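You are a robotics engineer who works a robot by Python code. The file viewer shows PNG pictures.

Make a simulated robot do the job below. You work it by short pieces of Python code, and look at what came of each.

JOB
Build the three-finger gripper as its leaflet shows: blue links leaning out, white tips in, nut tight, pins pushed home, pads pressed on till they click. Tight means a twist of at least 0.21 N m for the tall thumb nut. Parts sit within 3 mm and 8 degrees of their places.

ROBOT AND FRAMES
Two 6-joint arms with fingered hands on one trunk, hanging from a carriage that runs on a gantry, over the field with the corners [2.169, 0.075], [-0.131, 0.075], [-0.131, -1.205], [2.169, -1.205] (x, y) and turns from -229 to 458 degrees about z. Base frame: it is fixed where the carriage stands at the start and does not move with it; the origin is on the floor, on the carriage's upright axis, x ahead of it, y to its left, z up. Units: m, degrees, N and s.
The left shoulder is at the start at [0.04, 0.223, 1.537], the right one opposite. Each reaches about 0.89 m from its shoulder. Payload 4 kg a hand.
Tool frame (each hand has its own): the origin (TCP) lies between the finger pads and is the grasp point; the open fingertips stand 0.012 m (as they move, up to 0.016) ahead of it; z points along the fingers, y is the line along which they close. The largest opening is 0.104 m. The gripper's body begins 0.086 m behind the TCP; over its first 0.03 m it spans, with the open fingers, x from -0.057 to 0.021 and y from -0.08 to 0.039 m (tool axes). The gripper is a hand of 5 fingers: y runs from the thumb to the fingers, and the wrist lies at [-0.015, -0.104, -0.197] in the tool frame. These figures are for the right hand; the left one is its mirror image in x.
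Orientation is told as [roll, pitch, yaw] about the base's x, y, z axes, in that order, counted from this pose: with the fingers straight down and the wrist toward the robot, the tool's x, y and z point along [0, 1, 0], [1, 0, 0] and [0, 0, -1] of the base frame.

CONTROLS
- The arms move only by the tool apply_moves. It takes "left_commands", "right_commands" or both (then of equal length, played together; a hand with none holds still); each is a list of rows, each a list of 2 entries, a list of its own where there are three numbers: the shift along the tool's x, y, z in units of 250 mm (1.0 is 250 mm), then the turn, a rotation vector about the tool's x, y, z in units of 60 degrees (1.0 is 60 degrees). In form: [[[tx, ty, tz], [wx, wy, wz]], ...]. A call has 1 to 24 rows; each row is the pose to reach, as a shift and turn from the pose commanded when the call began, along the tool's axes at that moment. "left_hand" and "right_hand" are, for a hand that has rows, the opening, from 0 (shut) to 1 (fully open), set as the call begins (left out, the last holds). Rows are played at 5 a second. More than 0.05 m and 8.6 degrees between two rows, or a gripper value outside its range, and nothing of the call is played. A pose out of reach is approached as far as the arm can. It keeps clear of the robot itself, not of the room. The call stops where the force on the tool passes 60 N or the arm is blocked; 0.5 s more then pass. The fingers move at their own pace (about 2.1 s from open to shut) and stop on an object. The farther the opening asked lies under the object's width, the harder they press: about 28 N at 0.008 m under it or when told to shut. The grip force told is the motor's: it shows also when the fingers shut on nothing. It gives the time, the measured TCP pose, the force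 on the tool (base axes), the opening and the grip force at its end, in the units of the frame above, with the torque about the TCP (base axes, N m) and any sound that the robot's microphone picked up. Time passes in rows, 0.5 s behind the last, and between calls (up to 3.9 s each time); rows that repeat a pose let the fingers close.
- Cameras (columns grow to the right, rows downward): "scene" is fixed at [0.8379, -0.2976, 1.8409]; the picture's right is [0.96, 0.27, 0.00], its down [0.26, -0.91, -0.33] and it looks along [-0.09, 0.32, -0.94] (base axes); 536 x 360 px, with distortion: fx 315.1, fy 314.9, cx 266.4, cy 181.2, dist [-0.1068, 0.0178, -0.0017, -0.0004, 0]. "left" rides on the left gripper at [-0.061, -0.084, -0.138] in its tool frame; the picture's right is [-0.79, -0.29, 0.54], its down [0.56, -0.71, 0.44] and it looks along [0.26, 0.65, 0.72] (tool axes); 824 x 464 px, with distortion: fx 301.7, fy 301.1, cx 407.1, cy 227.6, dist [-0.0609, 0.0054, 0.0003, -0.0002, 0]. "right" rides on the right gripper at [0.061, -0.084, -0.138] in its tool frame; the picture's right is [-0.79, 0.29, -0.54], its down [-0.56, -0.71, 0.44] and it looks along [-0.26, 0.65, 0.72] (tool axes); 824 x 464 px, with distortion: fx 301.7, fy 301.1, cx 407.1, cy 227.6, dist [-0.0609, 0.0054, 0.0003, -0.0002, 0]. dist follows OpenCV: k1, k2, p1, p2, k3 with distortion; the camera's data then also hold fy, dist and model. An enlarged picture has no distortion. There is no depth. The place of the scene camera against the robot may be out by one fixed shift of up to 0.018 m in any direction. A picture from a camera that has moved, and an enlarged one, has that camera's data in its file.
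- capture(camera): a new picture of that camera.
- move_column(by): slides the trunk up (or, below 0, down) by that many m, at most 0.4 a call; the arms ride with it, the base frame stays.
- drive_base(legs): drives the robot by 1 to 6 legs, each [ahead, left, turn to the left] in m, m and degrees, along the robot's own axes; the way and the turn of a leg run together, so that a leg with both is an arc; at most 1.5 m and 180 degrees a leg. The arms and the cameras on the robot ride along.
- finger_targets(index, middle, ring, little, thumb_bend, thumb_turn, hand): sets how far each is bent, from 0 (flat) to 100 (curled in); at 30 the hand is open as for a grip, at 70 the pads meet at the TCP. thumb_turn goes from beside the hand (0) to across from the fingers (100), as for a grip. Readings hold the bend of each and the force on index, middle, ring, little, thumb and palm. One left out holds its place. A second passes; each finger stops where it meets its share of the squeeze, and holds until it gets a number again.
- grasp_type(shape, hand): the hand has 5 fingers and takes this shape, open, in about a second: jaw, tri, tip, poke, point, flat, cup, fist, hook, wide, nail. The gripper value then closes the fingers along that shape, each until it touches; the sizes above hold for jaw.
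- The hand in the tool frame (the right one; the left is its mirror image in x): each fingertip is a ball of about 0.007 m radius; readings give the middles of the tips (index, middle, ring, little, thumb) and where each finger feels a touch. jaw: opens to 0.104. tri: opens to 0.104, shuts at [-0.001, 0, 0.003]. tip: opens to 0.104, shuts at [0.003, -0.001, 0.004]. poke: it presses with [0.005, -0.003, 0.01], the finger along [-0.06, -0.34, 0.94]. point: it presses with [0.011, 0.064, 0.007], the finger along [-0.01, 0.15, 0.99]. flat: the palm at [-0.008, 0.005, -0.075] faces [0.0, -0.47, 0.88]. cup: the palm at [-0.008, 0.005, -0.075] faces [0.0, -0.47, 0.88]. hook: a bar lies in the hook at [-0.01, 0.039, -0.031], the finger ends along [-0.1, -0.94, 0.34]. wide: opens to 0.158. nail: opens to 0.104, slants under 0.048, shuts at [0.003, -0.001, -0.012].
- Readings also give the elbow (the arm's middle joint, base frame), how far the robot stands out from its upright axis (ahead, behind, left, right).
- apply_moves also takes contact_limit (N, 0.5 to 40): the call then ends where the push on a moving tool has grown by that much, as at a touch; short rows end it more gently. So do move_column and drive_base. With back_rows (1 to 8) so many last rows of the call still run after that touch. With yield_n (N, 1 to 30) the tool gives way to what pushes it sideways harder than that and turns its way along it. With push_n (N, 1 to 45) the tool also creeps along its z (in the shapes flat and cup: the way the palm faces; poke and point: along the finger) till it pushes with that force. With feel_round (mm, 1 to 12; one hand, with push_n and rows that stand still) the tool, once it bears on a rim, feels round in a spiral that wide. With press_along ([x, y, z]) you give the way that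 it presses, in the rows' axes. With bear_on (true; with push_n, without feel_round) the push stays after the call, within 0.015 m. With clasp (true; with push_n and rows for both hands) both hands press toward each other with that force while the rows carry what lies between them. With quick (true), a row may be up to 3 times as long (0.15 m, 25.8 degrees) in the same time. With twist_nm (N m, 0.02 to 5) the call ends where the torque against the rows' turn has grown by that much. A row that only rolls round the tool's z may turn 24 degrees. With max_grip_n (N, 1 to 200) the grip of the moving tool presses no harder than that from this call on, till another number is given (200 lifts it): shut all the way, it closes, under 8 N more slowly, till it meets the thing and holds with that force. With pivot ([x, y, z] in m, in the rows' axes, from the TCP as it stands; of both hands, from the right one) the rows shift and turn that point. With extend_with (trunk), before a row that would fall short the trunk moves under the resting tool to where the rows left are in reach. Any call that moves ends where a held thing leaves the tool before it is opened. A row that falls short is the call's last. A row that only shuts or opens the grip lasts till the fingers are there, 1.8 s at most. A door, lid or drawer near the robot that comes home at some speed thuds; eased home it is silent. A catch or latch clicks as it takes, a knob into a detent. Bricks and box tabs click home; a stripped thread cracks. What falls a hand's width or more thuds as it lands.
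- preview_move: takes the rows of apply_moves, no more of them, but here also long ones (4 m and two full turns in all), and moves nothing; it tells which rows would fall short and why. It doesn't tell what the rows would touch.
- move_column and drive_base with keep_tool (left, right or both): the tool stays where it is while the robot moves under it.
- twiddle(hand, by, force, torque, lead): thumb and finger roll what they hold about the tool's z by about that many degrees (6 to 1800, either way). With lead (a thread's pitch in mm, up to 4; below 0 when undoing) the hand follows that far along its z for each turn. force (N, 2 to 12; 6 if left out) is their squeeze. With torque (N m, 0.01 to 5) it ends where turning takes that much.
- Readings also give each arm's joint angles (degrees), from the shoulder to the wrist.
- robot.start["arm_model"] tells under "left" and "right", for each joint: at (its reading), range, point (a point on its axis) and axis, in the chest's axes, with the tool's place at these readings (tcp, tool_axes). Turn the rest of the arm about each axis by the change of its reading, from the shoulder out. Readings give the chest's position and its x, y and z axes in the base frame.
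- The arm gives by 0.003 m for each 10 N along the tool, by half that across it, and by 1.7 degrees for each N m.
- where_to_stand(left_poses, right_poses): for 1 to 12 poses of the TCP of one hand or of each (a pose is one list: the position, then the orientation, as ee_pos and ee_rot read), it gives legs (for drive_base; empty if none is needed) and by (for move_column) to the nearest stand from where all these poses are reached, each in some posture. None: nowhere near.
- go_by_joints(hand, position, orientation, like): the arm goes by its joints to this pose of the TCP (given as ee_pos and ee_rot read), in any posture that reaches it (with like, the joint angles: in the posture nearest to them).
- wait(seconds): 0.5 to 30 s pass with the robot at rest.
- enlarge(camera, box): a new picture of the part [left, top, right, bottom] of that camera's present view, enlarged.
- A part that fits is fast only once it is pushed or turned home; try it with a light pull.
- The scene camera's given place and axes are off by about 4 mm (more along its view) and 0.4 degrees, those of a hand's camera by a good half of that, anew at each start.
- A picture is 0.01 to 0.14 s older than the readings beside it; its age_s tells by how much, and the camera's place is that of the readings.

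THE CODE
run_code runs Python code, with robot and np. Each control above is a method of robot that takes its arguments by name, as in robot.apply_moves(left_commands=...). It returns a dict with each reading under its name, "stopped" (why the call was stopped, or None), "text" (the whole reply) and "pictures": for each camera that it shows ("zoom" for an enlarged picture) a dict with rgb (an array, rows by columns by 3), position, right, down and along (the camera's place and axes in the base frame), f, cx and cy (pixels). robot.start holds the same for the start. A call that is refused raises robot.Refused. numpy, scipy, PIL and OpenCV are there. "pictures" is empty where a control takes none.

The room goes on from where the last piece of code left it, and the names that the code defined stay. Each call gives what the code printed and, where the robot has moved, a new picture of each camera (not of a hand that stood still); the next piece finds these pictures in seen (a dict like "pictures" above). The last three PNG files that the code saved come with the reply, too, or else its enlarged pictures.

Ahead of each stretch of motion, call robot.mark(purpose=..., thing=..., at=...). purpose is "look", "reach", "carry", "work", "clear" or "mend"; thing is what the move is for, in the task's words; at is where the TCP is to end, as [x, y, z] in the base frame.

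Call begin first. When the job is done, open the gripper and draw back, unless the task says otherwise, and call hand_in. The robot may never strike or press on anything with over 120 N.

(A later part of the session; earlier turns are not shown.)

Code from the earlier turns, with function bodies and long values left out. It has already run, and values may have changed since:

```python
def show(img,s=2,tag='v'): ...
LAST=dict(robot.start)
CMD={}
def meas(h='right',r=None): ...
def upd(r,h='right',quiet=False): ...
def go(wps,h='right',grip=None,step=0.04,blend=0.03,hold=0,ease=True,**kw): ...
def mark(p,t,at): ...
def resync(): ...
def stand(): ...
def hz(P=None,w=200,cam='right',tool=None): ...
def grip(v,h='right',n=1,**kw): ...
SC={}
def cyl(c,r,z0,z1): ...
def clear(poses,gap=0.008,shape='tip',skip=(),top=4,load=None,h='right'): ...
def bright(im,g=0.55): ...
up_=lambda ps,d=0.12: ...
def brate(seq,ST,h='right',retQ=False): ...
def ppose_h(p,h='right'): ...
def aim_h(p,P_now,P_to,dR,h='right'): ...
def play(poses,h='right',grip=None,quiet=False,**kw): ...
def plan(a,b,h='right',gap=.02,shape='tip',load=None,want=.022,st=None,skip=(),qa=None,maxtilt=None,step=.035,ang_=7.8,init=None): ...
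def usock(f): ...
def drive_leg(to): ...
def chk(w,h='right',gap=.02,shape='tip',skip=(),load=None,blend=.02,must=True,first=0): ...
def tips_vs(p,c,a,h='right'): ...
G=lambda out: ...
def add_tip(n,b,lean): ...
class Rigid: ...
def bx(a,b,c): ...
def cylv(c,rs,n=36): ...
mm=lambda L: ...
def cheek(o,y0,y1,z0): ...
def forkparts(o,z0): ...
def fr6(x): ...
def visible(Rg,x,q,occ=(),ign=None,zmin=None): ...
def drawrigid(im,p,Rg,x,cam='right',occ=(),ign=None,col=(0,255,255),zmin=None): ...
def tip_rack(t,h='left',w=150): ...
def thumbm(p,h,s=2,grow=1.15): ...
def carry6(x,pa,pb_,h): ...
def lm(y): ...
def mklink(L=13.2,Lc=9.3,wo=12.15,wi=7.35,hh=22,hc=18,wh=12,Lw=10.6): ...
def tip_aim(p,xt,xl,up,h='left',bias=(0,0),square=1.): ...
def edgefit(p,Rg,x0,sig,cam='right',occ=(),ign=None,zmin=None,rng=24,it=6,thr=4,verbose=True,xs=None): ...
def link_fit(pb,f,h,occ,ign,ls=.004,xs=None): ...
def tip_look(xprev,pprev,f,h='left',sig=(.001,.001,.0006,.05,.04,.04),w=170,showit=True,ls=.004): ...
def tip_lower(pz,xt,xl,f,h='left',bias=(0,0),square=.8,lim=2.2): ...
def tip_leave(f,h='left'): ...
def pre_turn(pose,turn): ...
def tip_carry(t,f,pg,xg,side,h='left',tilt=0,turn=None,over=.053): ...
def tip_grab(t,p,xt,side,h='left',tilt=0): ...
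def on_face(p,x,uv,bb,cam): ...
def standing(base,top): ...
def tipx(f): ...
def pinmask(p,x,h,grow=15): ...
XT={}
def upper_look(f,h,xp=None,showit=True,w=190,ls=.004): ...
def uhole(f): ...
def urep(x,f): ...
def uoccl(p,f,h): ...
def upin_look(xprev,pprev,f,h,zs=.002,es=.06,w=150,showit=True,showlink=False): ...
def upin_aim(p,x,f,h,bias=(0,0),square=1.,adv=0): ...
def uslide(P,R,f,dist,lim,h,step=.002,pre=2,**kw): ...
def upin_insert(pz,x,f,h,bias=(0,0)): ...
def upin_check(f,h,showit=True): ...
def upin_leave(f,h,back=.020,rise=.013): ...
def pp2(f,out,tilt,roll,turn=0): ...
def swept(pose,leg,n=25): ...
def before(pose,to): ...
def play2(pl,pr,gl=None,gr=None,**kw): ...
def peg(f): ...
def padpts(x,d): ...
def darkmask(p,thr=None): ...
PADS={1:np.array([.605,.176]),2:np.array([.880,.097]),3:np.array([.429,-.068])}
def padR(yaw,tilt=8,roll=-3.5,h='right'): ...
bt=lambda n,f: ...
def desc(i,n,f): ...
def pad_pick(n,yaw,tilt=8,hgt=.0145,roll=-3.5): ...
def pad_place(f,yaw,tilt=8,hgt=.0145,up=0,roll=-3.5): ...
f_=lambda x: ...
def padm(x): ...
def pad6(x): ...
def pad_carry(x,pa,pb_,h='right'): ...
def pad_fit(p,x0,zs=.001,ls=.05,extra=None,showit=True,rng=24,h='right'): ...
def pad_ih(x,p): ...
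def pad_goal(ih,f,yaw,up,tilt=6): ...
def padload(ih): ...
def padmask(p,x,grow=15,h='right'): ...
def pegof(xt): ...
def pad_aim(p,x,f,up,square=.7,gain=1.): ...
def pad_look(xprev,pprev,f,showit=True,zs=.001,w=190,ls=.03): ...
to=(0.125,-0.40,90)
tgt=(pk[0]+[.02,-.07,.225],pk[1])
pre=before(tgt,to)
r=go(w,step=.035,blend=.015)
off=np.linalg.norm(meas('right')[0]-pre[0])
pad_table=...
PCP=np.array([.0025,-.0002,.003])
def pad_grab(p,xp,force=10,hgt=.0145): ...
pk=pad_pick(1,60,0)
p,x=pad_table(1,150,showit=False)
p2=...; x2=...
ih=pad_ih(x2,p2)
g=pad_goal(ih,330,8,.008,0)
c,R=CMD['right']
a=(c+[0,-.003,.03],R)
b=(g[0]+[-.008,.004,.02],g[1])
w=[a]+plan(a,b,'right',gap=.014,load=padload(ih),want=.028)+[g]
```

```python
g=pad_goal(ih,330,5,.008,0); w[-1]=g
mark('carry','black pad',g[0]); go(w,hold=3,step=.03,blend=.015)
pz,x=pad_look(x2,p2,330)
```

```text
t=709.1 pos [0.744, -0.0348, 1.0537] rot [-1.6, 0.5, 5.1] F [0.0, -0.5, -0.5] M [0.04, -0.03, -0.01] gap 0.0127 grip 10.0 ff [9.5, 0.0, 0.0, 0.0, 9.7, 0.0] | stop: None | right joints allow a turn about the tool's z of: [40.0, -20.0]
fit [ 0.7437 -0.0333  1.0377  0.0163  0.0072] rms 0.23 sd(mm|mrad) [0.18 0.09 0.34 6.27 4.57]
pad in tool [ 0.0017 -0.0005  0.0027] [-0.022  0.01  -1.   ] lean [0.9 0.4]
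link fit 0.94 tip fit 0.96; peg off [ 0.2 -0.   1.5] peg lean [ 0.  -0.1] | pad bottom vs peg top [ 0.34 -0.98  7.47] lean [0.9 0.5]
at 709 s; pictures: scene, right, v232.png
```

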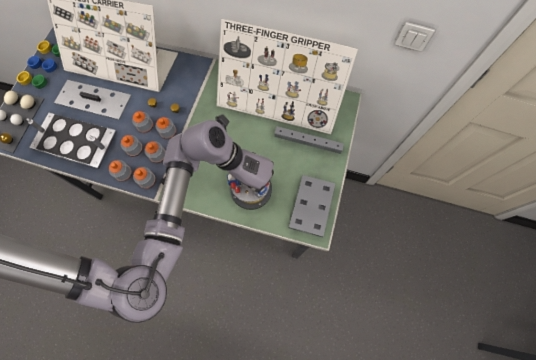

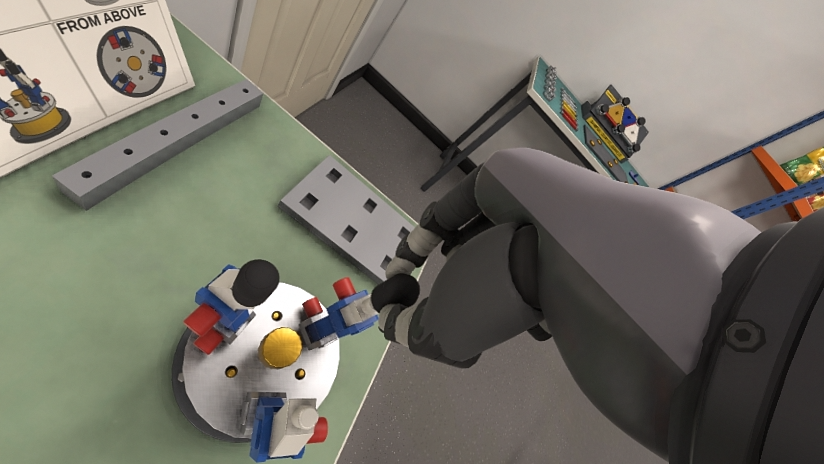

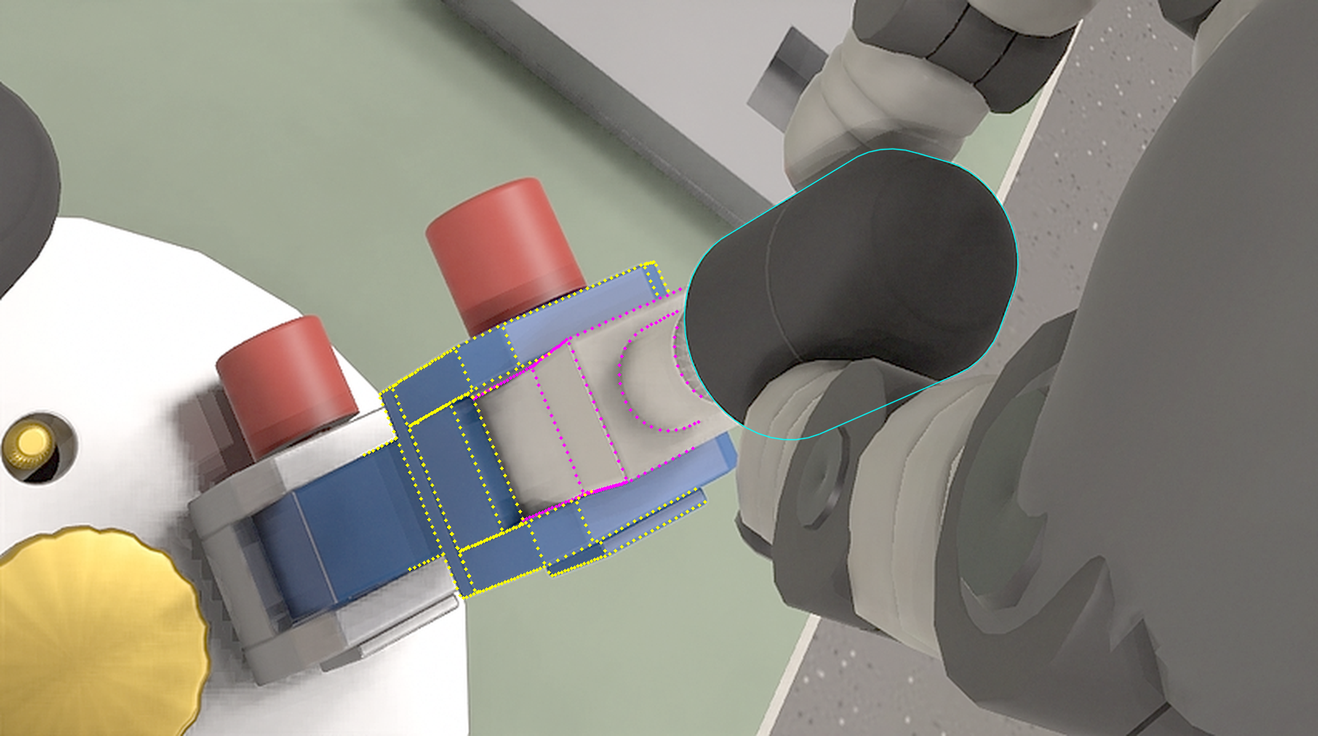

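```python
def pad_err(x,f): T_,F=pegof(XT[f]); return (x[:3]-T_)
def pad_press(pz,x,f,lim=5):
    e=pad_err(x,f); P,R=pad_aim(pz,x,f,e[2],square=0,gain=.7); z0=meas('right')[0][2]; mark('work','black pad',P-[0,0,.012+e[2]]); n=int(np.ceil((e[2]+.0165)/.002))
    r=play([(P-[0,0,.002*k],R) for k in range(0,n+1)],'right',contact_limit=lim); print('went down %.1f'%((z0-meas('right')[0][2])*1000)); return r
P,R=pad_aim(pz,x,330,.0025,gain=.85); mark('carry','black pad',P); go([(P,R)],step=.003,hold=2)
pz,x=pad_look(x,pz,330)
if np.linalg.norm(pad_err(x,330)[:2])<.0008:
    r=pad_press(pz,x,330); pz,x=pad_look(x,pz,330)
```

```text
t=710.2 pos [0.7442, -0.0342, 1.0474] rot [-1.3, -0.4, 5.0] F [-0.6, 0.0, -0.8] M [0.01, 0.0, -0.03] gap 0.0127 grip 9.9 ff [9.5, 0.1, 0.0, 0.1, 9.7, 0.0] | stop: None | right joints allow a turn about the tool's z of: [40.0, -30.0]
fit [ 0.7433 -0.0314  1.0316  0.0057  0.0032] rms 0.16 sd(mm|mrad) [0.18 0.09 0.34 6.08 4.67]
pad in tool [ 0.0017 -0.0005  0.0026] [-0.021  0.011 -1.   ] lean [0.3 0.2]
link fit 0.94 tip fit 0.95; peg off [-0.7  0.2  1.6] peg lean [ 0.2 -0.1] | pad bottom vs peg top [0.9  0.62 1.29] lean [0.1 0.3]
at 710 s; pictures: scene, right, v233.png
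```

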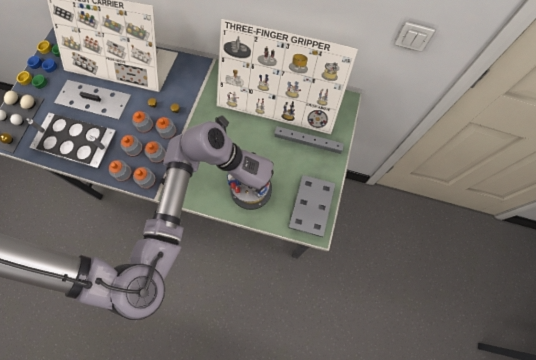

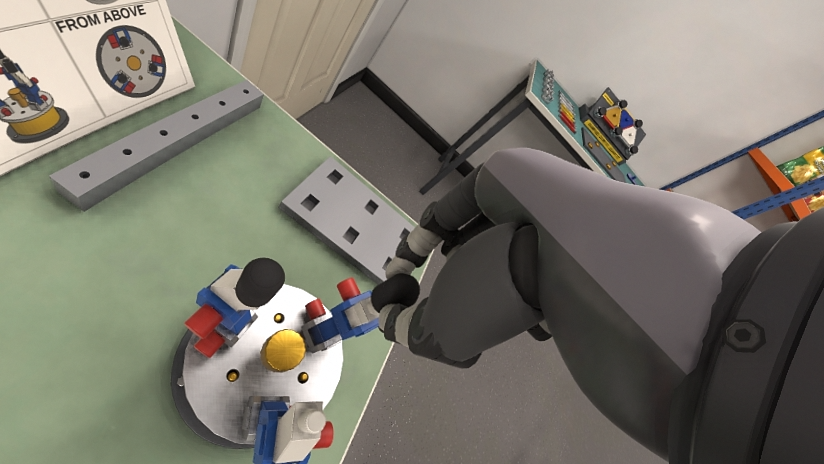

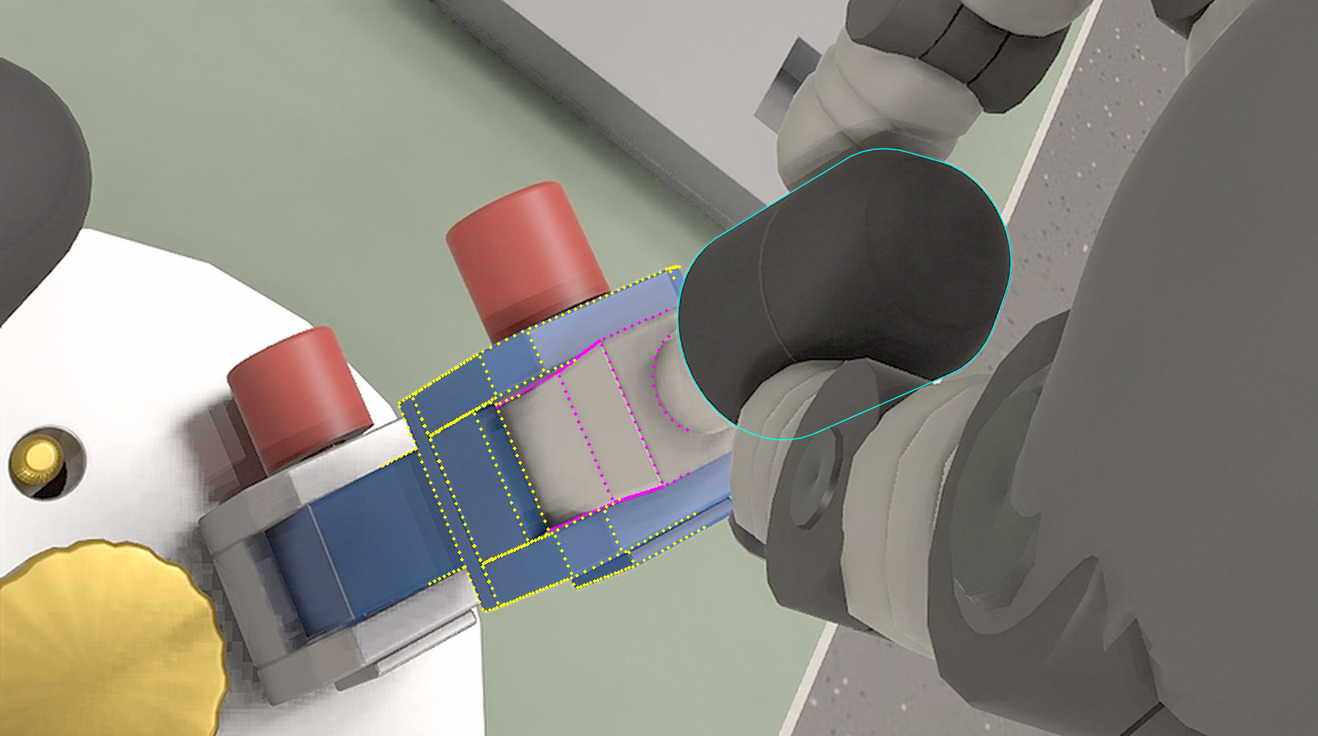

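```python
r=pad_press(pz,x,330); pz,x=pad_look(x,pz,330)
```

```text
t=713.0 pos [0.7436, -0.0327, 1.0352] rot [-1.3, -0.4, 5.0] F [-0.1, 0.0, 1.4] M [-0.02, 0.02, 0.0] gap 0.0115 grip 9.9 ff [10.0, 0.1, 0.1, 0.0, 9.9, 0.1] | stop: stopped in row 10 (right hand): the force on the tool changed by as much as was asked; the commanded pose now lies on the row's line, as far along as the tool got | right joints allow a turn about the tool's z of: [50.0, -40.0] / heard: snap / stopped in row 10 (right hand): the force on the tool changed by as much as was asked; the commanded pose now lies on the row's line, as far along as the tool got
  ended 4.0 mm from aim
went down 12.2
fit [ 0.7422 -0.0311  1.0174  0.0059  0.0126] rms 0.19 sd(mm|mrad) [0.17 0.09 0.31 5.84 4.35]
pad in tool [ 0.0019 -0.0003  0.0026] [-0.011  0.012 -1.   ] lean [0.3 0.7]
link fit 0.93 tip fit 0.81; peg off [-0.8  1.3  1.3] peg lean [0.4 0.6] | pad bottom vs peg top [ -0.08  -0.13 -12.59] lean [-0.   0.1]
at 713 s; pictures: scene, right, v234.png
```

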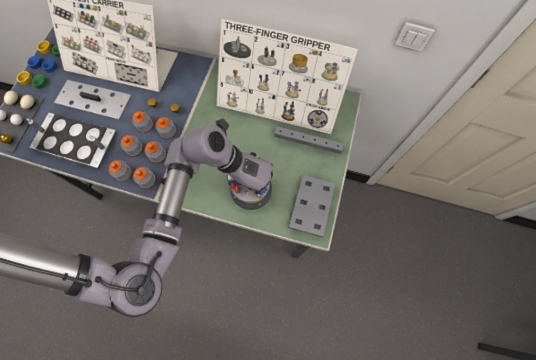

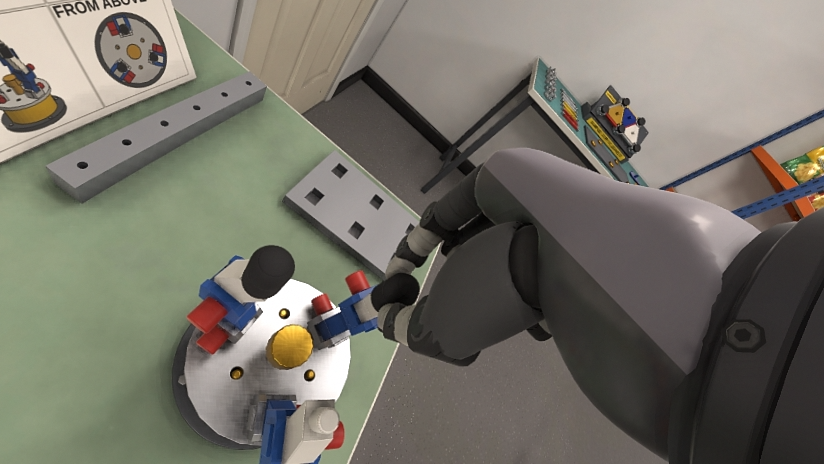

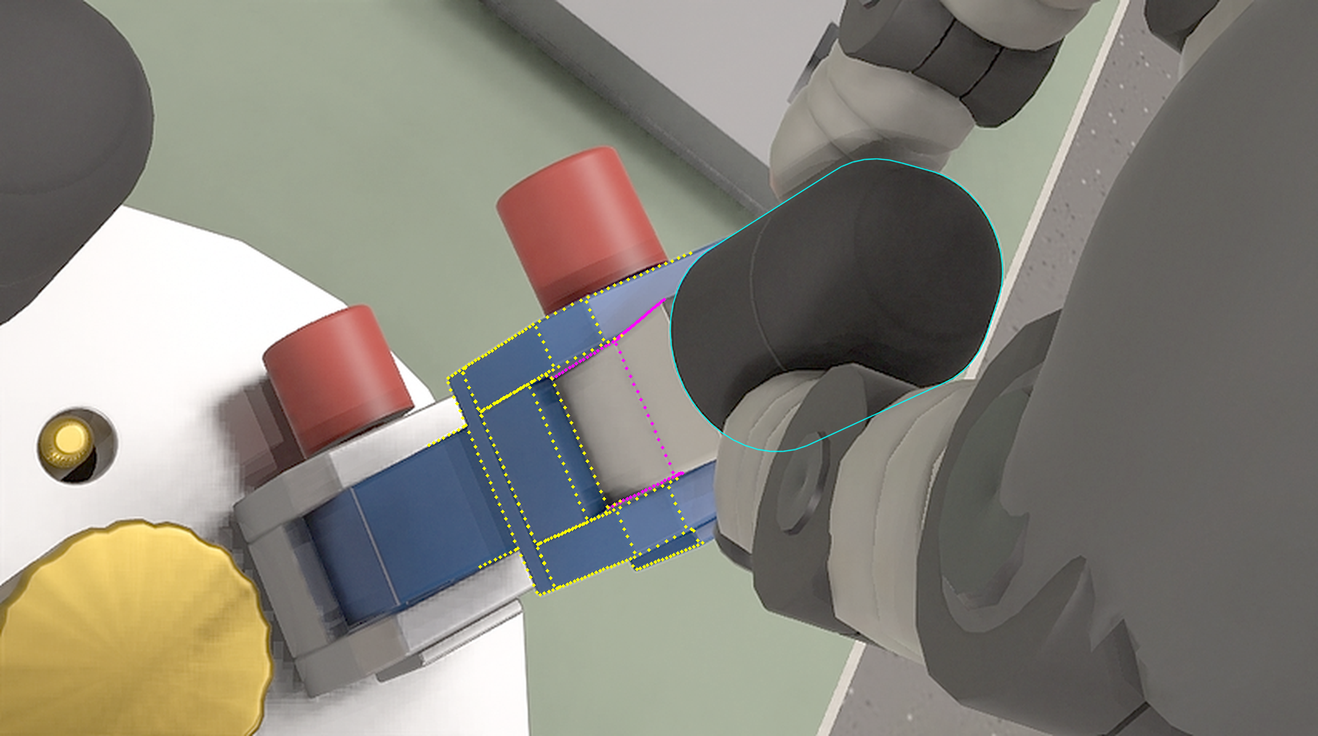

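```python
P,R=CMD['right']; z0=meas('right')[0][2]; mark('work','black pad',P+[0,0,.0038])
r=play([(P+[0,0,.00076*k],R) for k in range(1,6)]+[(P+[0,0,.0038],R)],'right',contact_limit=3.5)
dz_=meas('right')[0][2]-z0; print('went up %.1f'%(dz_*1000))
show(bright(hz(w=190,tool=[0.006,-0.002,0.030])['rgb']),1.2)
SC['P330']=[cyl(peg(330),.0095,1.0167,1.043)]
pk=pad_pick(3,98,0); a=(P+[0,0,.04],R)
w=[a]+plan(a,up_(pk,.085),'right',gap=.027,want=.03)+[up_(pk,.022)]
chk(w,gap=.027,first=1,must=False); print(brate([up_(pk,.08),pk],[stand()]))
```

```text
t=714.4 pos [0.7431, -0.0336, 1.0364] rot [-1.1, -0.3, 5.1] F [-0.1, 0.2, -0.3] M [-0.02, 0.0, 0.01] gap 0.0114 grip 9.8 ff [10.0, 0.0, 0.1, 0.1, 9.8, 0.1] | stop: None | right joints allow a turn about the tool's z of: [50.0, -30.0]
went up 1.2
plan: clear 34 mm, length 0.35, min|j5| 50, z 0.953..1.086
ik ok min|j5| 41 maxstep 12 end [-27  11 109  14 -41  -7] | 15 rows; pad3:8(thumb@14), P330:11(index@0), domes:20(index@14), t330:25(index@0) ; every row is in reach
[16.0073]
at 715 s; pictures: scene, v235.png
```

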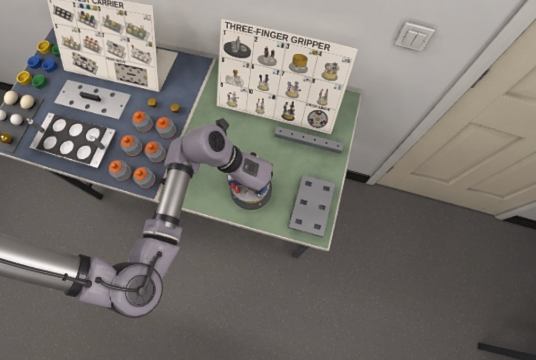

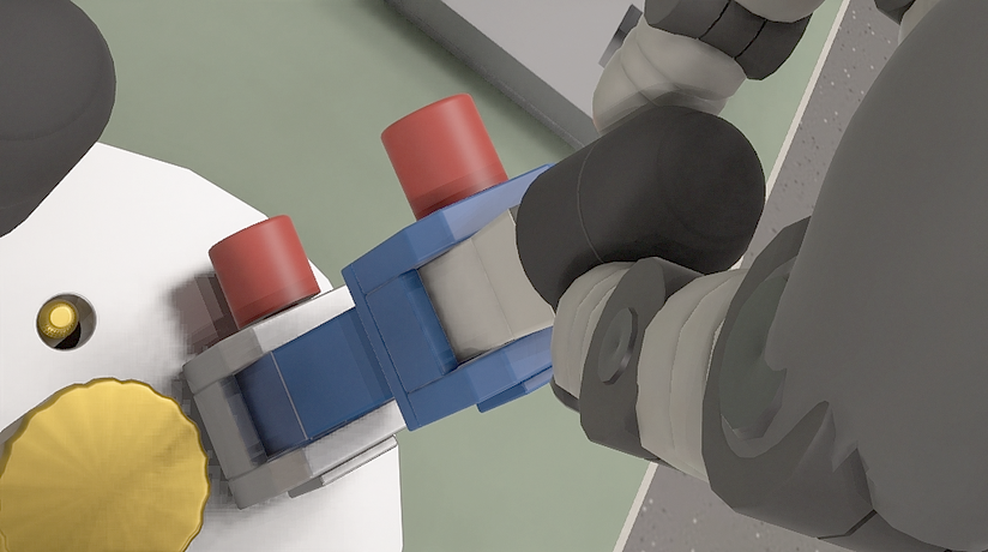

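```python
P,R=CMD['right']; mark('work','black pad',P+[0,0,.003])
r=play([(P+[0,0,.00075*k],R) for k in range(1,5)]+[(P+[0,0,.003],R)],'right',contact_limit=2.5)
dz_=meas('right')[0][2]-z0; print('went up %.1f'%(dz_*1000))
show(bright(hz(w=190,tool=[0.006,-0.002,0.030])['rgb']),1.2)
```

```text
t=716.1 pos [0.7433, -0.0349, 1.0371] rot [-1.1, -0.3, 5.1] F [-0.2, -0.3, -1.5] M [0.0, 0.01, 0.02] gap 0.0111 grip 9.4 ff [9.8, 0.1, 0.0, 0.0, 9.6, 0.0] | stop: stopped in row 5 (right hand): the force on the tool changed by as much as was asked; the commanded pose now lies on the row's line, as far along as the tool got | right joints allow a turn about the tool's z of: [50.0, -30.0] / stopped in row 5 (right hand): the force on the tool changed by as much as was asked; the commanded pose now lies on the row's line, as far along as the tool got
  ended 5.4 mm from aim
went up 1.9
at 716 s; pictures: scene, v236.png
```

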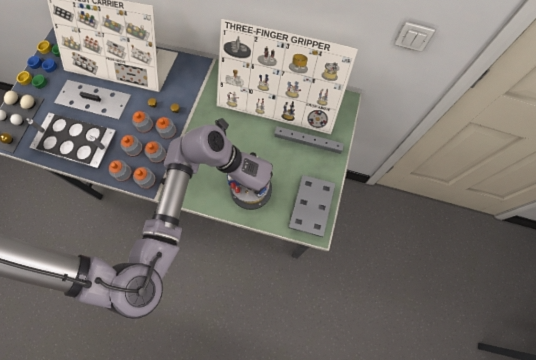

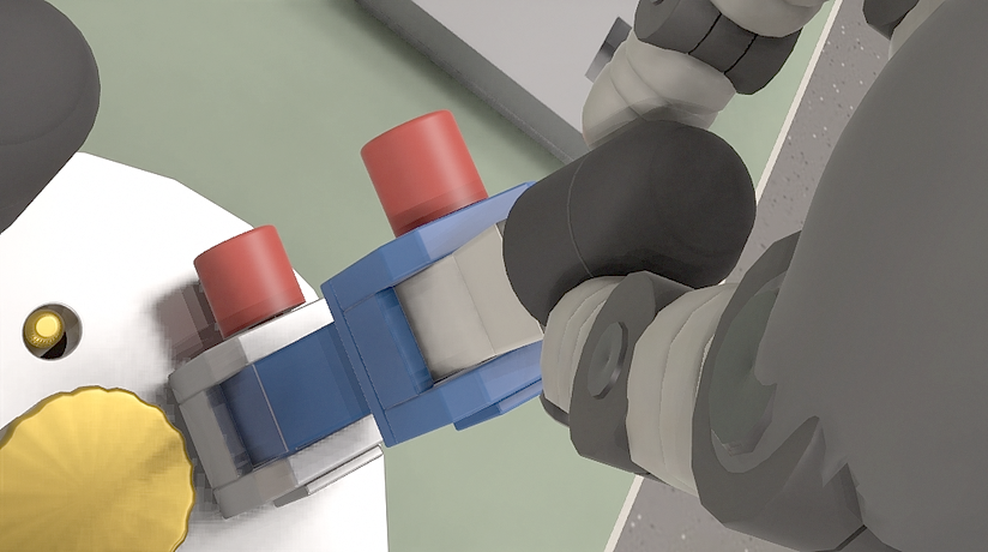

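```python
c,R=CMD['right']; mark('work','black pad',c-[0,0,.002]); go([(c-[0,0,.002],R)],step=.002)
mark('clear','black pad',w[0][0]); grip(.27)
mark('reach','black pad',w[-1][0]); r=go(w,step=.035,blend=.015,hold=1)
p,x=pad_table(3,150); tips_vs(p,x[:3],98+90)
```

```text
t=717.1 pos [0.7436, -0.0341, 1.0353] rot [-1.3, -0.4, 5.2] F [0.1, -0.3, -0.5] M [-0.02, 0.02, 0.06] gap 0.0111 grip 9.7 ff [9.7, 0.0, 0.0, 0.0, 9.6, 0.1] | stop: None | right joints allow a turn about the tool's z of: [50.0, -40.0]
t=718.8 pos [0.7436, -0.0341, 1.0354] rot [-1.3, -0.4, 5.2] F [-0.4, -1.1, 0.7] M [0.02, 0.02, 0.01] gap 0.028 grip 0.0 ff [0.1, 0.0, 0.0, 0.0, 0.0, 0.1] | stop: None | right joints allow a turn about the tool's z of: [50.0, -40.0]
t=722.6 pos [0.4328, -0.0664, 0.8907] rot [0.0, -3.6, 98.0] F [-1.1, 0.1, 0.6] M [0.01, -0.02, 0.0] gap 0.0272 grip 0.1 ff [0.0, 0.0, 0.0, 0.0, 0.0, 0.0] | stop: None | right joints allow a turn about the tool's z of: [160.0, -130.0]
fit [ 0.4292 -0.0669  0.8494 -0.     -0.0002] rms 0.33 sd(mm|mrad) [0.05 0.11 0.18 0.94 0.99]
pad in tool [ 0.0035 -0.0023  0.0246] [-0.     0.062 -0.998] lean [-0. -0.]
index/thumb along,left,up (mm) [[3.4, -21.3, 36.8], [-3.2, 20.8, 34.5]]
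at 723 s; pictures: scene, right, v237.png
```

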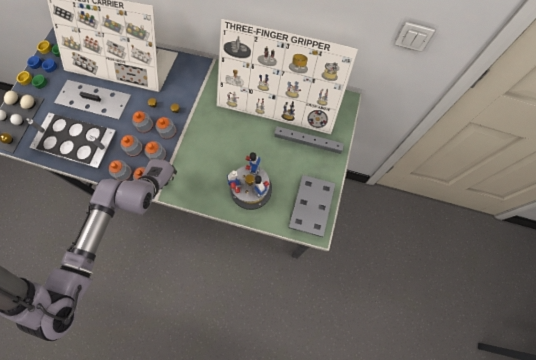

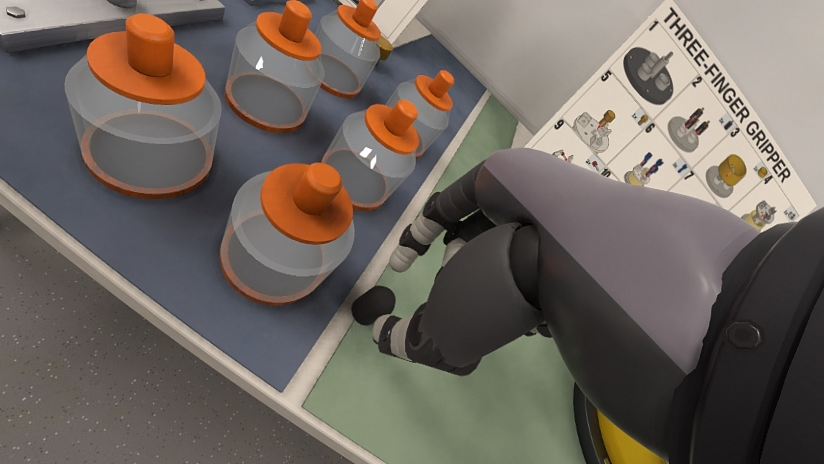

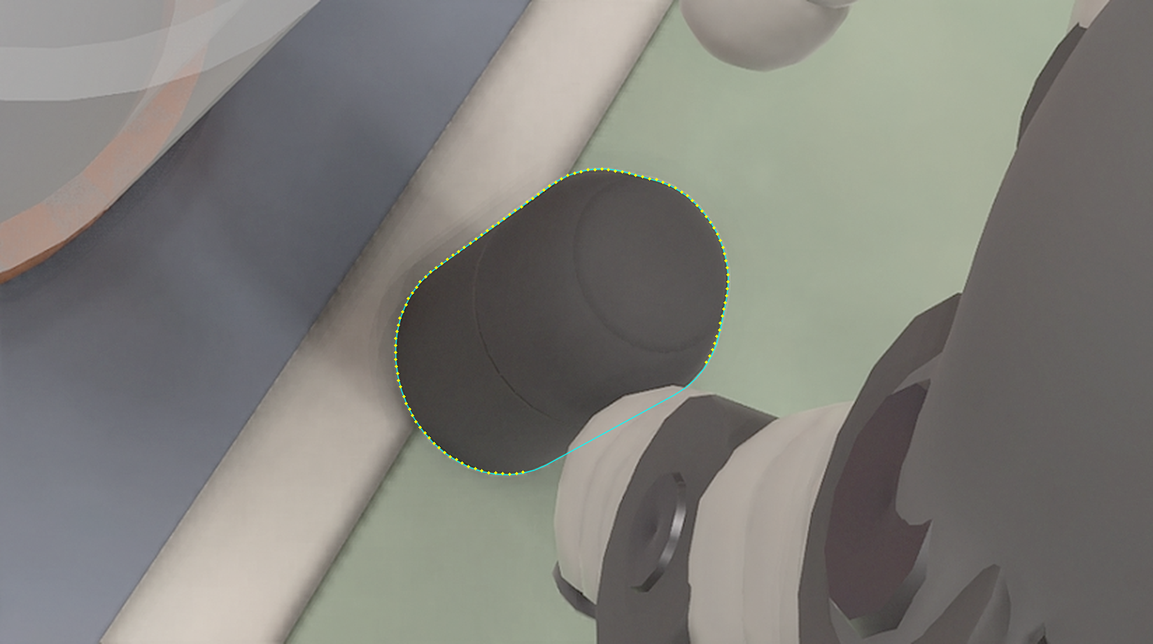

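```python
p2,x2=pad_grab(p,x)
del SC['pad3']; ih=pad_ih(x2,p2)
for y in (10,20,30): g=pad_goal(ih,210,y,.008,0); print(y,brate([up_(g,.02),up_(g,-.022)],[stand()]),clear([up_(g,.02),up_(g,-.02)],.027,skip=('t210','k210'),top=2))
g=pad_goal(ih,210,20,.008,0); c,R=CMD['right']; a=(c+[.004,0,.04],R); b=(g[0]+[-.012,-.002,.014],g[1])
w=[a]+plan(a,b,'right',gap=.014,load=padload(ih),want=.028)+[g]
chk(w,gap=.014,load=padload(ih),first=1,must=False)
```

```text
t=723.7 pos [0.4308, -0.0658, 0.8681] rot [0.0, -3.4, 98.0] F [-0.9, 0.2, 0.1] M [0.02, 0.01, 0.0] gap 0.0272 grip 0.0 ff [0.1, 0.0, 0.1, 0.0, 0.0, 0.0] | stop: None | right joints allow a turn about the tool's z of: [170.0, -140.0]
t=725.9 pos [0.4309, -0.0657, 0.8684] rot [0.0, -3.7, 98.0] F [0.8, 0.1, -0.2] M [0.0, 0.04, 0.03] gap 0.014 grip 10.1 ff [9.0, 0.0, 0.1, 0.1, 9.1, 0.0] | stop: None | right joints allow a turn about the tool's z of: [170.0, -140.0]
[[0.0049, 0.0085, 0.0037], None, None, None, [0.001, -0.0088, 0.0026]] [[0.0067, 0.0132, 0.0033], [-0.0096, -0.0024, -0.0583], [-0.027, -0.0047, -0.0656], [-0.0438, -0.0068, -0.0706], [-0.001, -0.0149, 0.0024]]
t=727.2 pos [0.4302, -0.0668, 0.8899] rot [0.0, -3.7, 98.0] F [-0.9, -0.7, -0.7] M [0.0, 0.01, -0.01] gap 0.0139 grip 9.9 ff [9.3, 0.0, 0.0, 0.0, 9.3, 0.0] | stop: None | right joints allow a turn about the tool's z of: [160.0, -130.0]
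fit [ 0.4286 -0.0684  0.8713  0.0083 -0.0031] rms 0.27 sd(mm|mrad) [0.08 0.2  0.37 4.36 7.27]
pad in tool [ 0.0021 -0.0003  0.0043] [-0.007  0.057 -0.998] lean [ 0.5 -0.2]
10 [16.6206] P330:30(index@1), P90:31(index@1)
20 [25.0642] P90:28(index@1), P330:33(index@1)
30 [17.5265] P90:26(index@1), P330:32(curled@1)
plan: clear 36 mm, length 0.28, min|j5| 46, z 0.928..1.070
ik ok min|j5| 44 maxstep 11 end [-16  44 112   1 -88  86] | 13 rows; t210:4(load@12), domes:21(index@0), table:35(load@0), P90:39(index@12) ; every row is in reach
at 727 s; pictures: scene, right, v238.png
```

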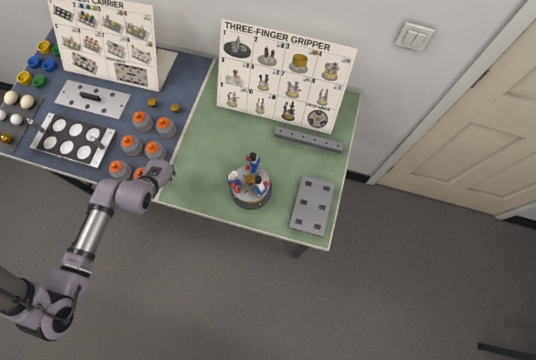

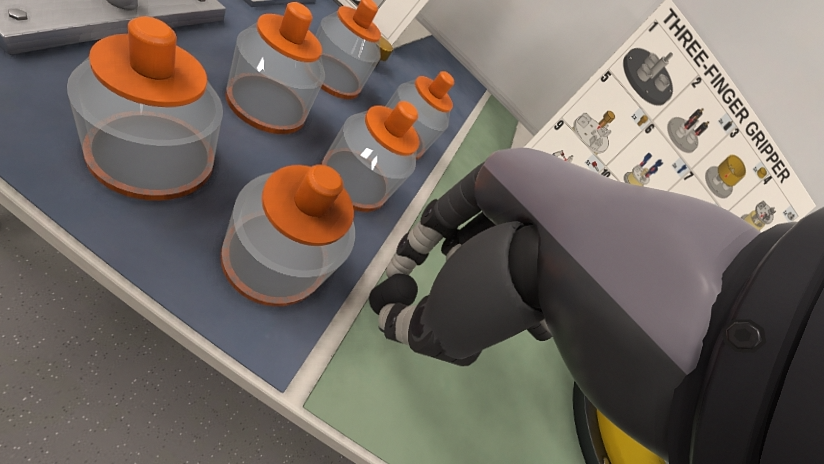

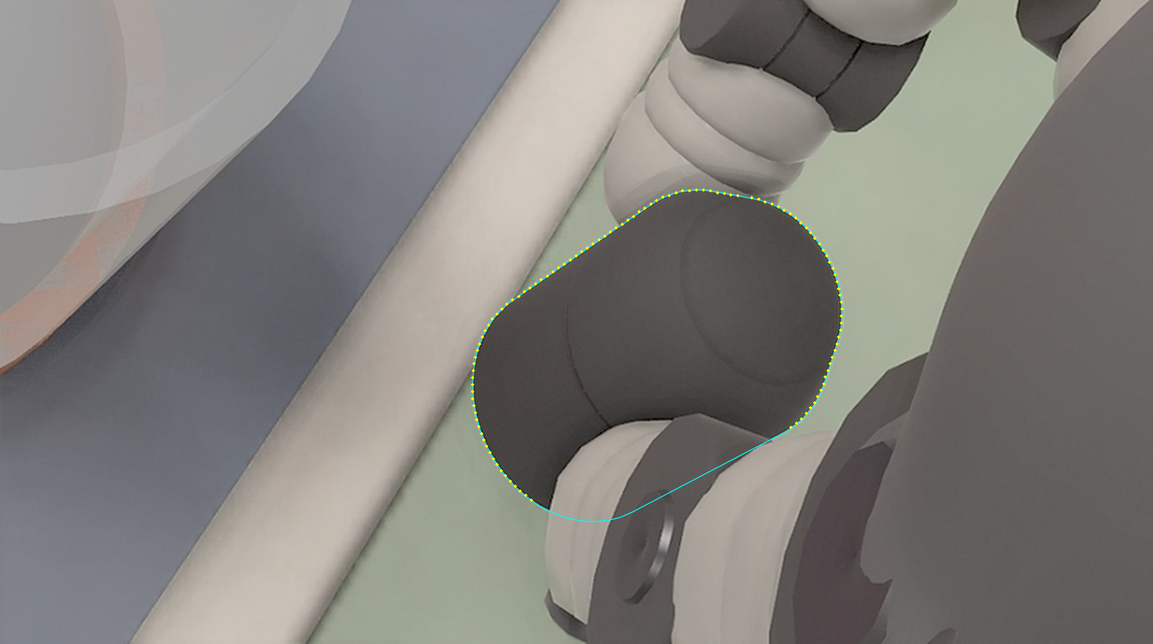

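```python
mark('carry','black pad',g[0]); go(w,hold=3,step=.03,blend=.015)
pz,x=pad_look(x2,p2,210)
```

```text
t=730.6 pos [0.6753, -0.0291, 1.0559] rot [-0.3, -3.3, 20.1] F [0.2, 0.0, -0.4] M [-0.01, 0.0, 0.0] gap 0.014 grip 10.1 ff [9.4, 0.0, 0.0, 0.0, 9.5, 0.0] | stop: None | right joints allow a turn about the tool's z of: [40.0, -20.0]
fit [ 0.6753 -0.028   1.0383  0.0026 -0.0018] rms 0.2 sd(mm|mrad) [0.2  0.05 0.32 7.01 3.44]
pad in tool [ 0.0021 -0.0003  0.0046] [-0.007  0.06  -0.998] lean [ 0.1 -0.1]
link fit 0.94 tip fit 0.98; peg off [ 0.3 -0.4  1.2] peg lean [ 0.5 -0.2] | pad bottom vs peg top [1.16 1.75 8.43] lean [-0.4  0.1]
at 731 s; pictures: scene, right, v239.png
```

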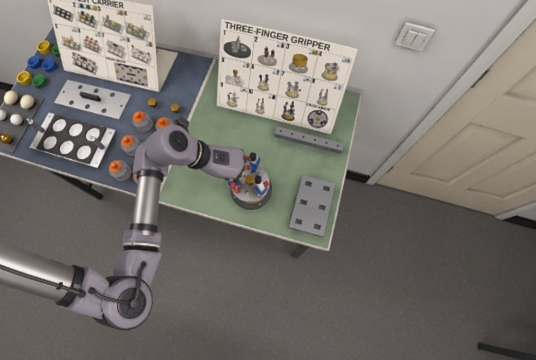

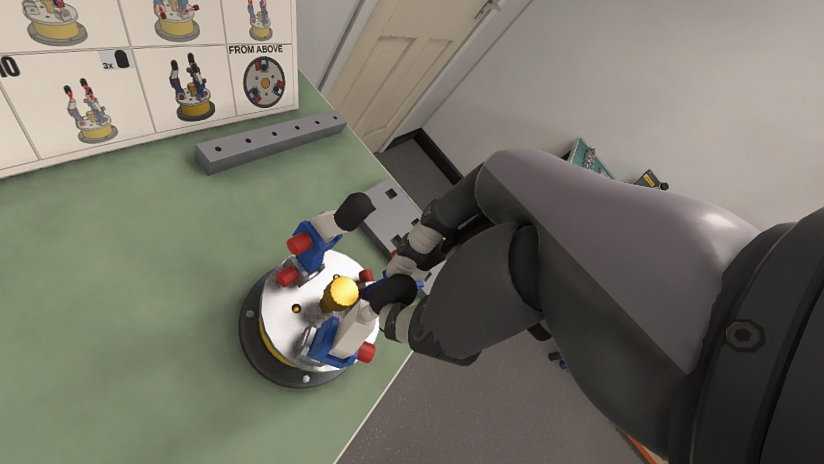

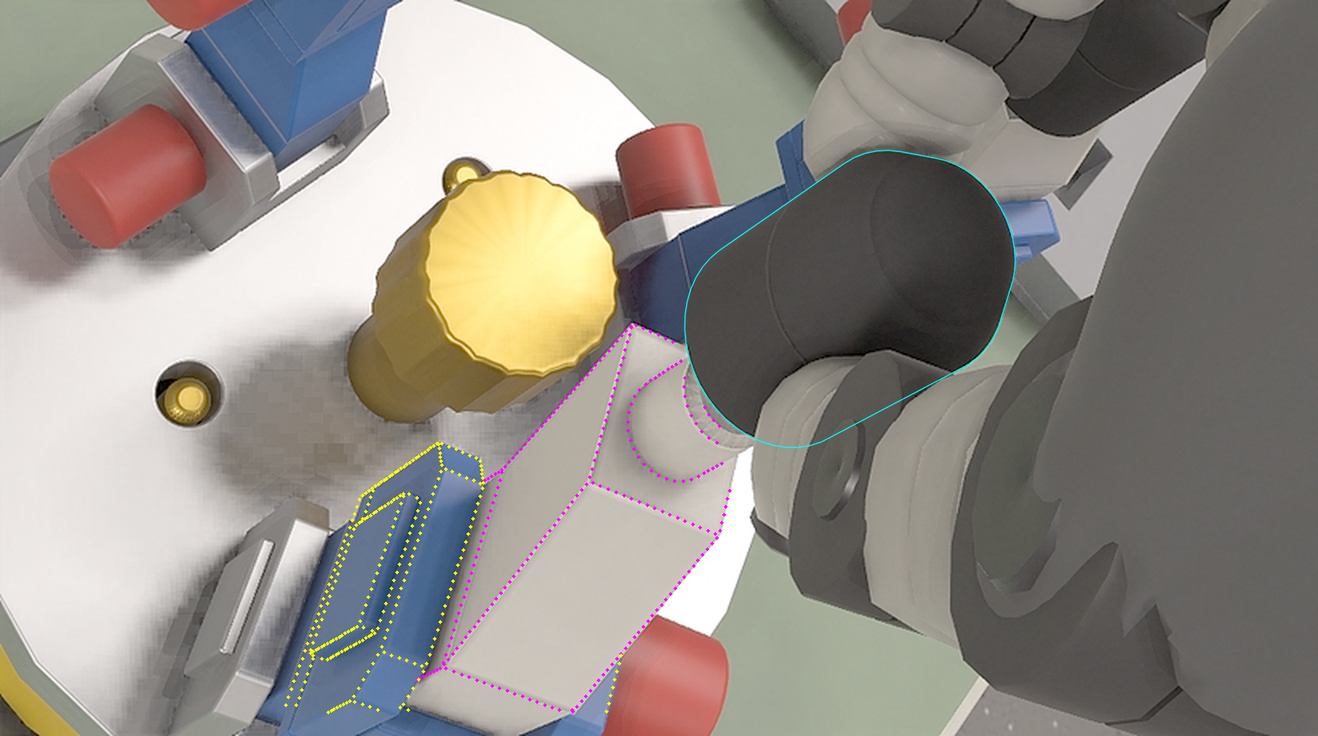

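```python
P,R=pad_aim(pz,x,210,.003,gain=.8); mark('carry','black pad',P); go([(P,R)],step=.003,hold=2)
pz,x=pad_look(x,pz,210)
if np.linalg.norm(pad_err(x,210)[:2])<.0013 and pad_err(x,210)[2]>.0008:
    r=pad_press(pz,x,210); pz,x=pad_look(x,pz,210)
```

```text
t=731.7 pos [0.6746, -0.0316, 1.0501] rot [-0.3, -3.3, 20.1] F [0.5, 0.3, 0.0] M [-0.01, 0.0, 0.01] gap 0.0138 grip 9.9 ff [9.1, 0.1, 0.0, 0.0, 9.1, 0.1] | stop: None | right joints allow a turn about the tool's z of: [40.0, -30.0]
fit [ 0.6735 -0.0296  1.0309  0.0054 -0.0087] rms 0.25 sd(mm|mrad) [0.2  0.05 0.33 7.06 3.48]
pad in tool [ 0.0028 -0.0002  0.0047] [-0.016  0.062 -0.998] lean [ 0.3 -0.5]
link fit 0.91 tip fit 0.98; peg off [ 0.5 -1.  -0. ] peg lean [ 0.3 -0.3] | pad bottom vs peg top [-0.85  0.69  2.21] lean [-0.  -0.2]
t=734.6 pos [0.6756, -0.031, 1.0376] rot [-0.3, -3.3, 20.1] F [0.0, 0.2, 2.2] M [0.01, 0.06, -0.02] gap 0.0135 grip 9.5 ff [9.5, 0.0, 0.1, 0.0, 9.4, 0.0] | stop: stopped in row 11 (right hand): the force on the tool changed by as much as was asked; the commanded pose now lies on the row's line, as far along as the tool got | right joints allow a turn about the tool's z of: [50.0, -40.0] / heard: snap / stopped in row 11 (right hand): the force on the tool changed by as much as was asked; the commanded pose now lies on the row's line, as far along as the tool got
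  ended 7.9 mm from aim
went down 12.5
fit [ 0.6741 -0.0292  1.0186  0.021  -0.0056] rms 0.23 sd(mm|mrad) [0.2  0.06 0.34 7.81 3.73]
pad in tool [0.0021 0.0001 0.0045] [-0.017  0.078 -0.997] lean [ 1.2 -0.3]
link fit 0.89 tip fit 0.96; peg off [ 0.5 -0.   0.7] peg lean [ 0.4 -0.3] | pad bottom vs peg top [ -0.26   0.23 -10.74] lean [ 0.8 -0.1]
at 735 s; pictures: scene, right, v240.png, v241.png
```

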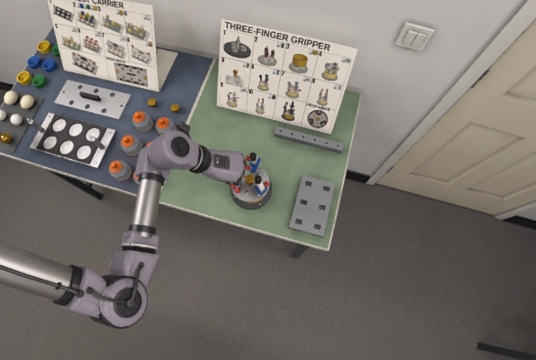

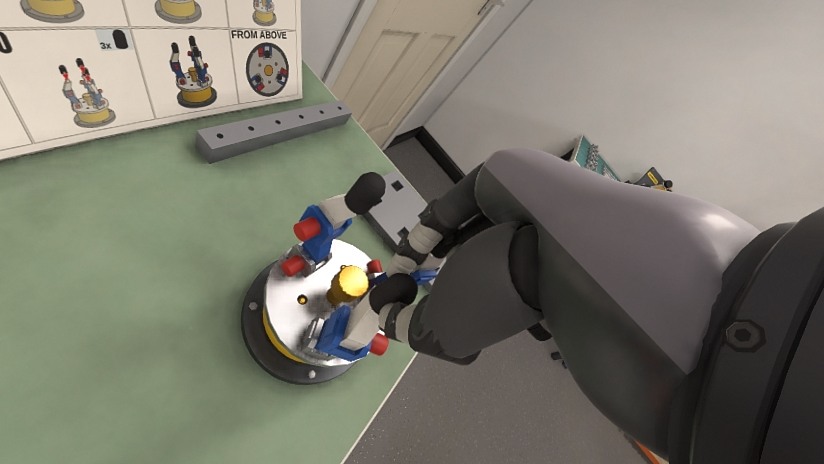

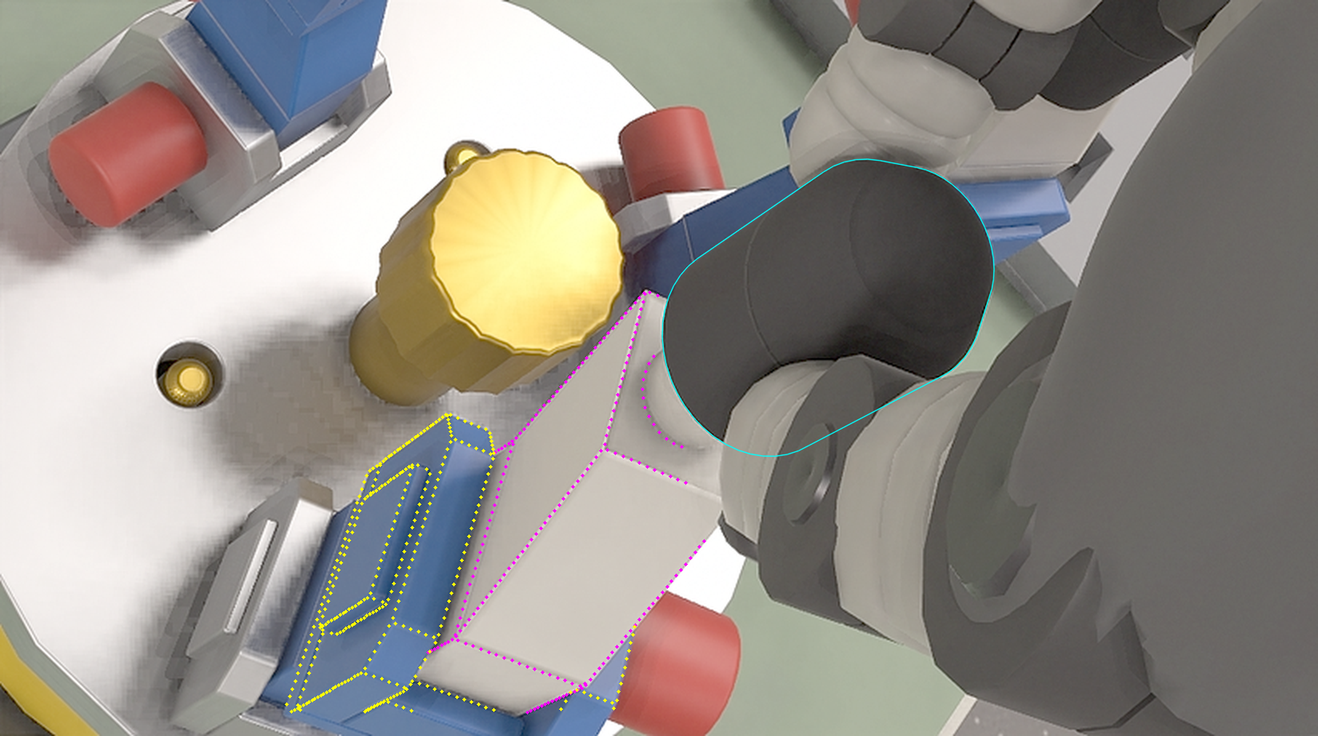

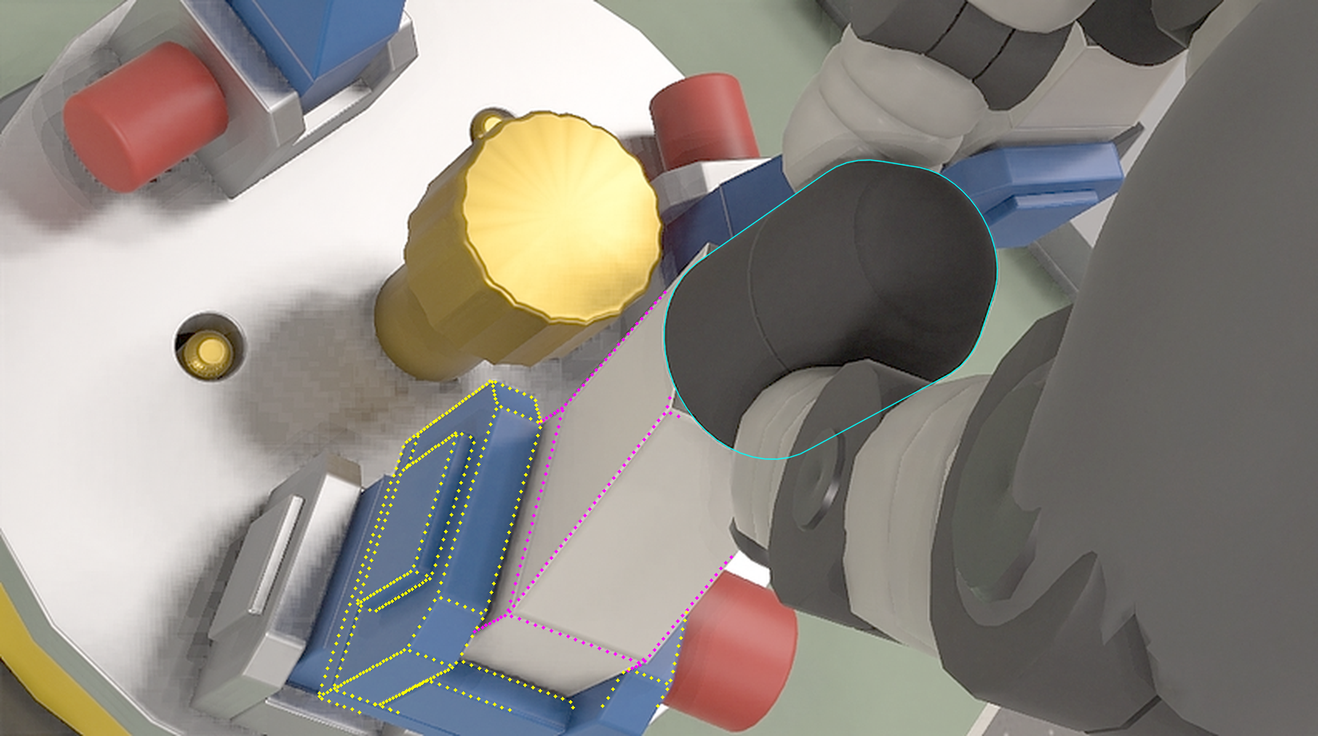

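```python
P,R=CMD['right']; z0=meas('right')[0][2]; mark('work','black pad',P-[0,0,.004])
r=play([(P-[0,0,.001*k],R) for k in range(1,6)]+[(P-[0,0,.005],R)],'right',contact_limit=6)
print('went down %.1f'%((z0-meas('right')[0][2])*1000))
pz,x=pad_look(x,pz,210)
```

```text
t=736.5 pos [0.6751, -0.0306, 1.0372] rot [-0.2, -3.7, 20.2] F [0.5, -0.2, 2.8] M [0.01, 0.02, 0.0] gap 0.0135 grip 10.2 ff [9.5, 0.1, 0.0, 0.0, 9.4, 0.0] | stop: stopped in row 6 (right hand): the force on the tool changed by as much as was asked; the commanded pose now lies on the row's line, as far along as the tool got | right joints allow a turn about the tool's z of: [50.0, -40.0] / stopped in row 6 (right hand): the force on the tool changed by as much as was asked; the commanded pose now lies on the row's line, as far along as the tool got
  ended 4.6 mm from aim
went down 0.4
fit [ 0.674  -0.03    1.0179  0.0217  0.0008] rms 0.28 sd(mm|mrad) [0.19 0.05 0.31 7.3  3.45]
pad in tool [0.002  0.0001 0.0042] [-0.01   0.084 -0.996] lean [1.2 0. ]
link fit 0.86 tip fit 0.98; peg off [ 0.5 -0.8  0.4] peg lean [0.4 0. ] | pad bottom vs peg top [ -0.29   0.09 -11.2 ] lean [0.8 0. ]
at 736 s; pictures: scene, v242.png
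```

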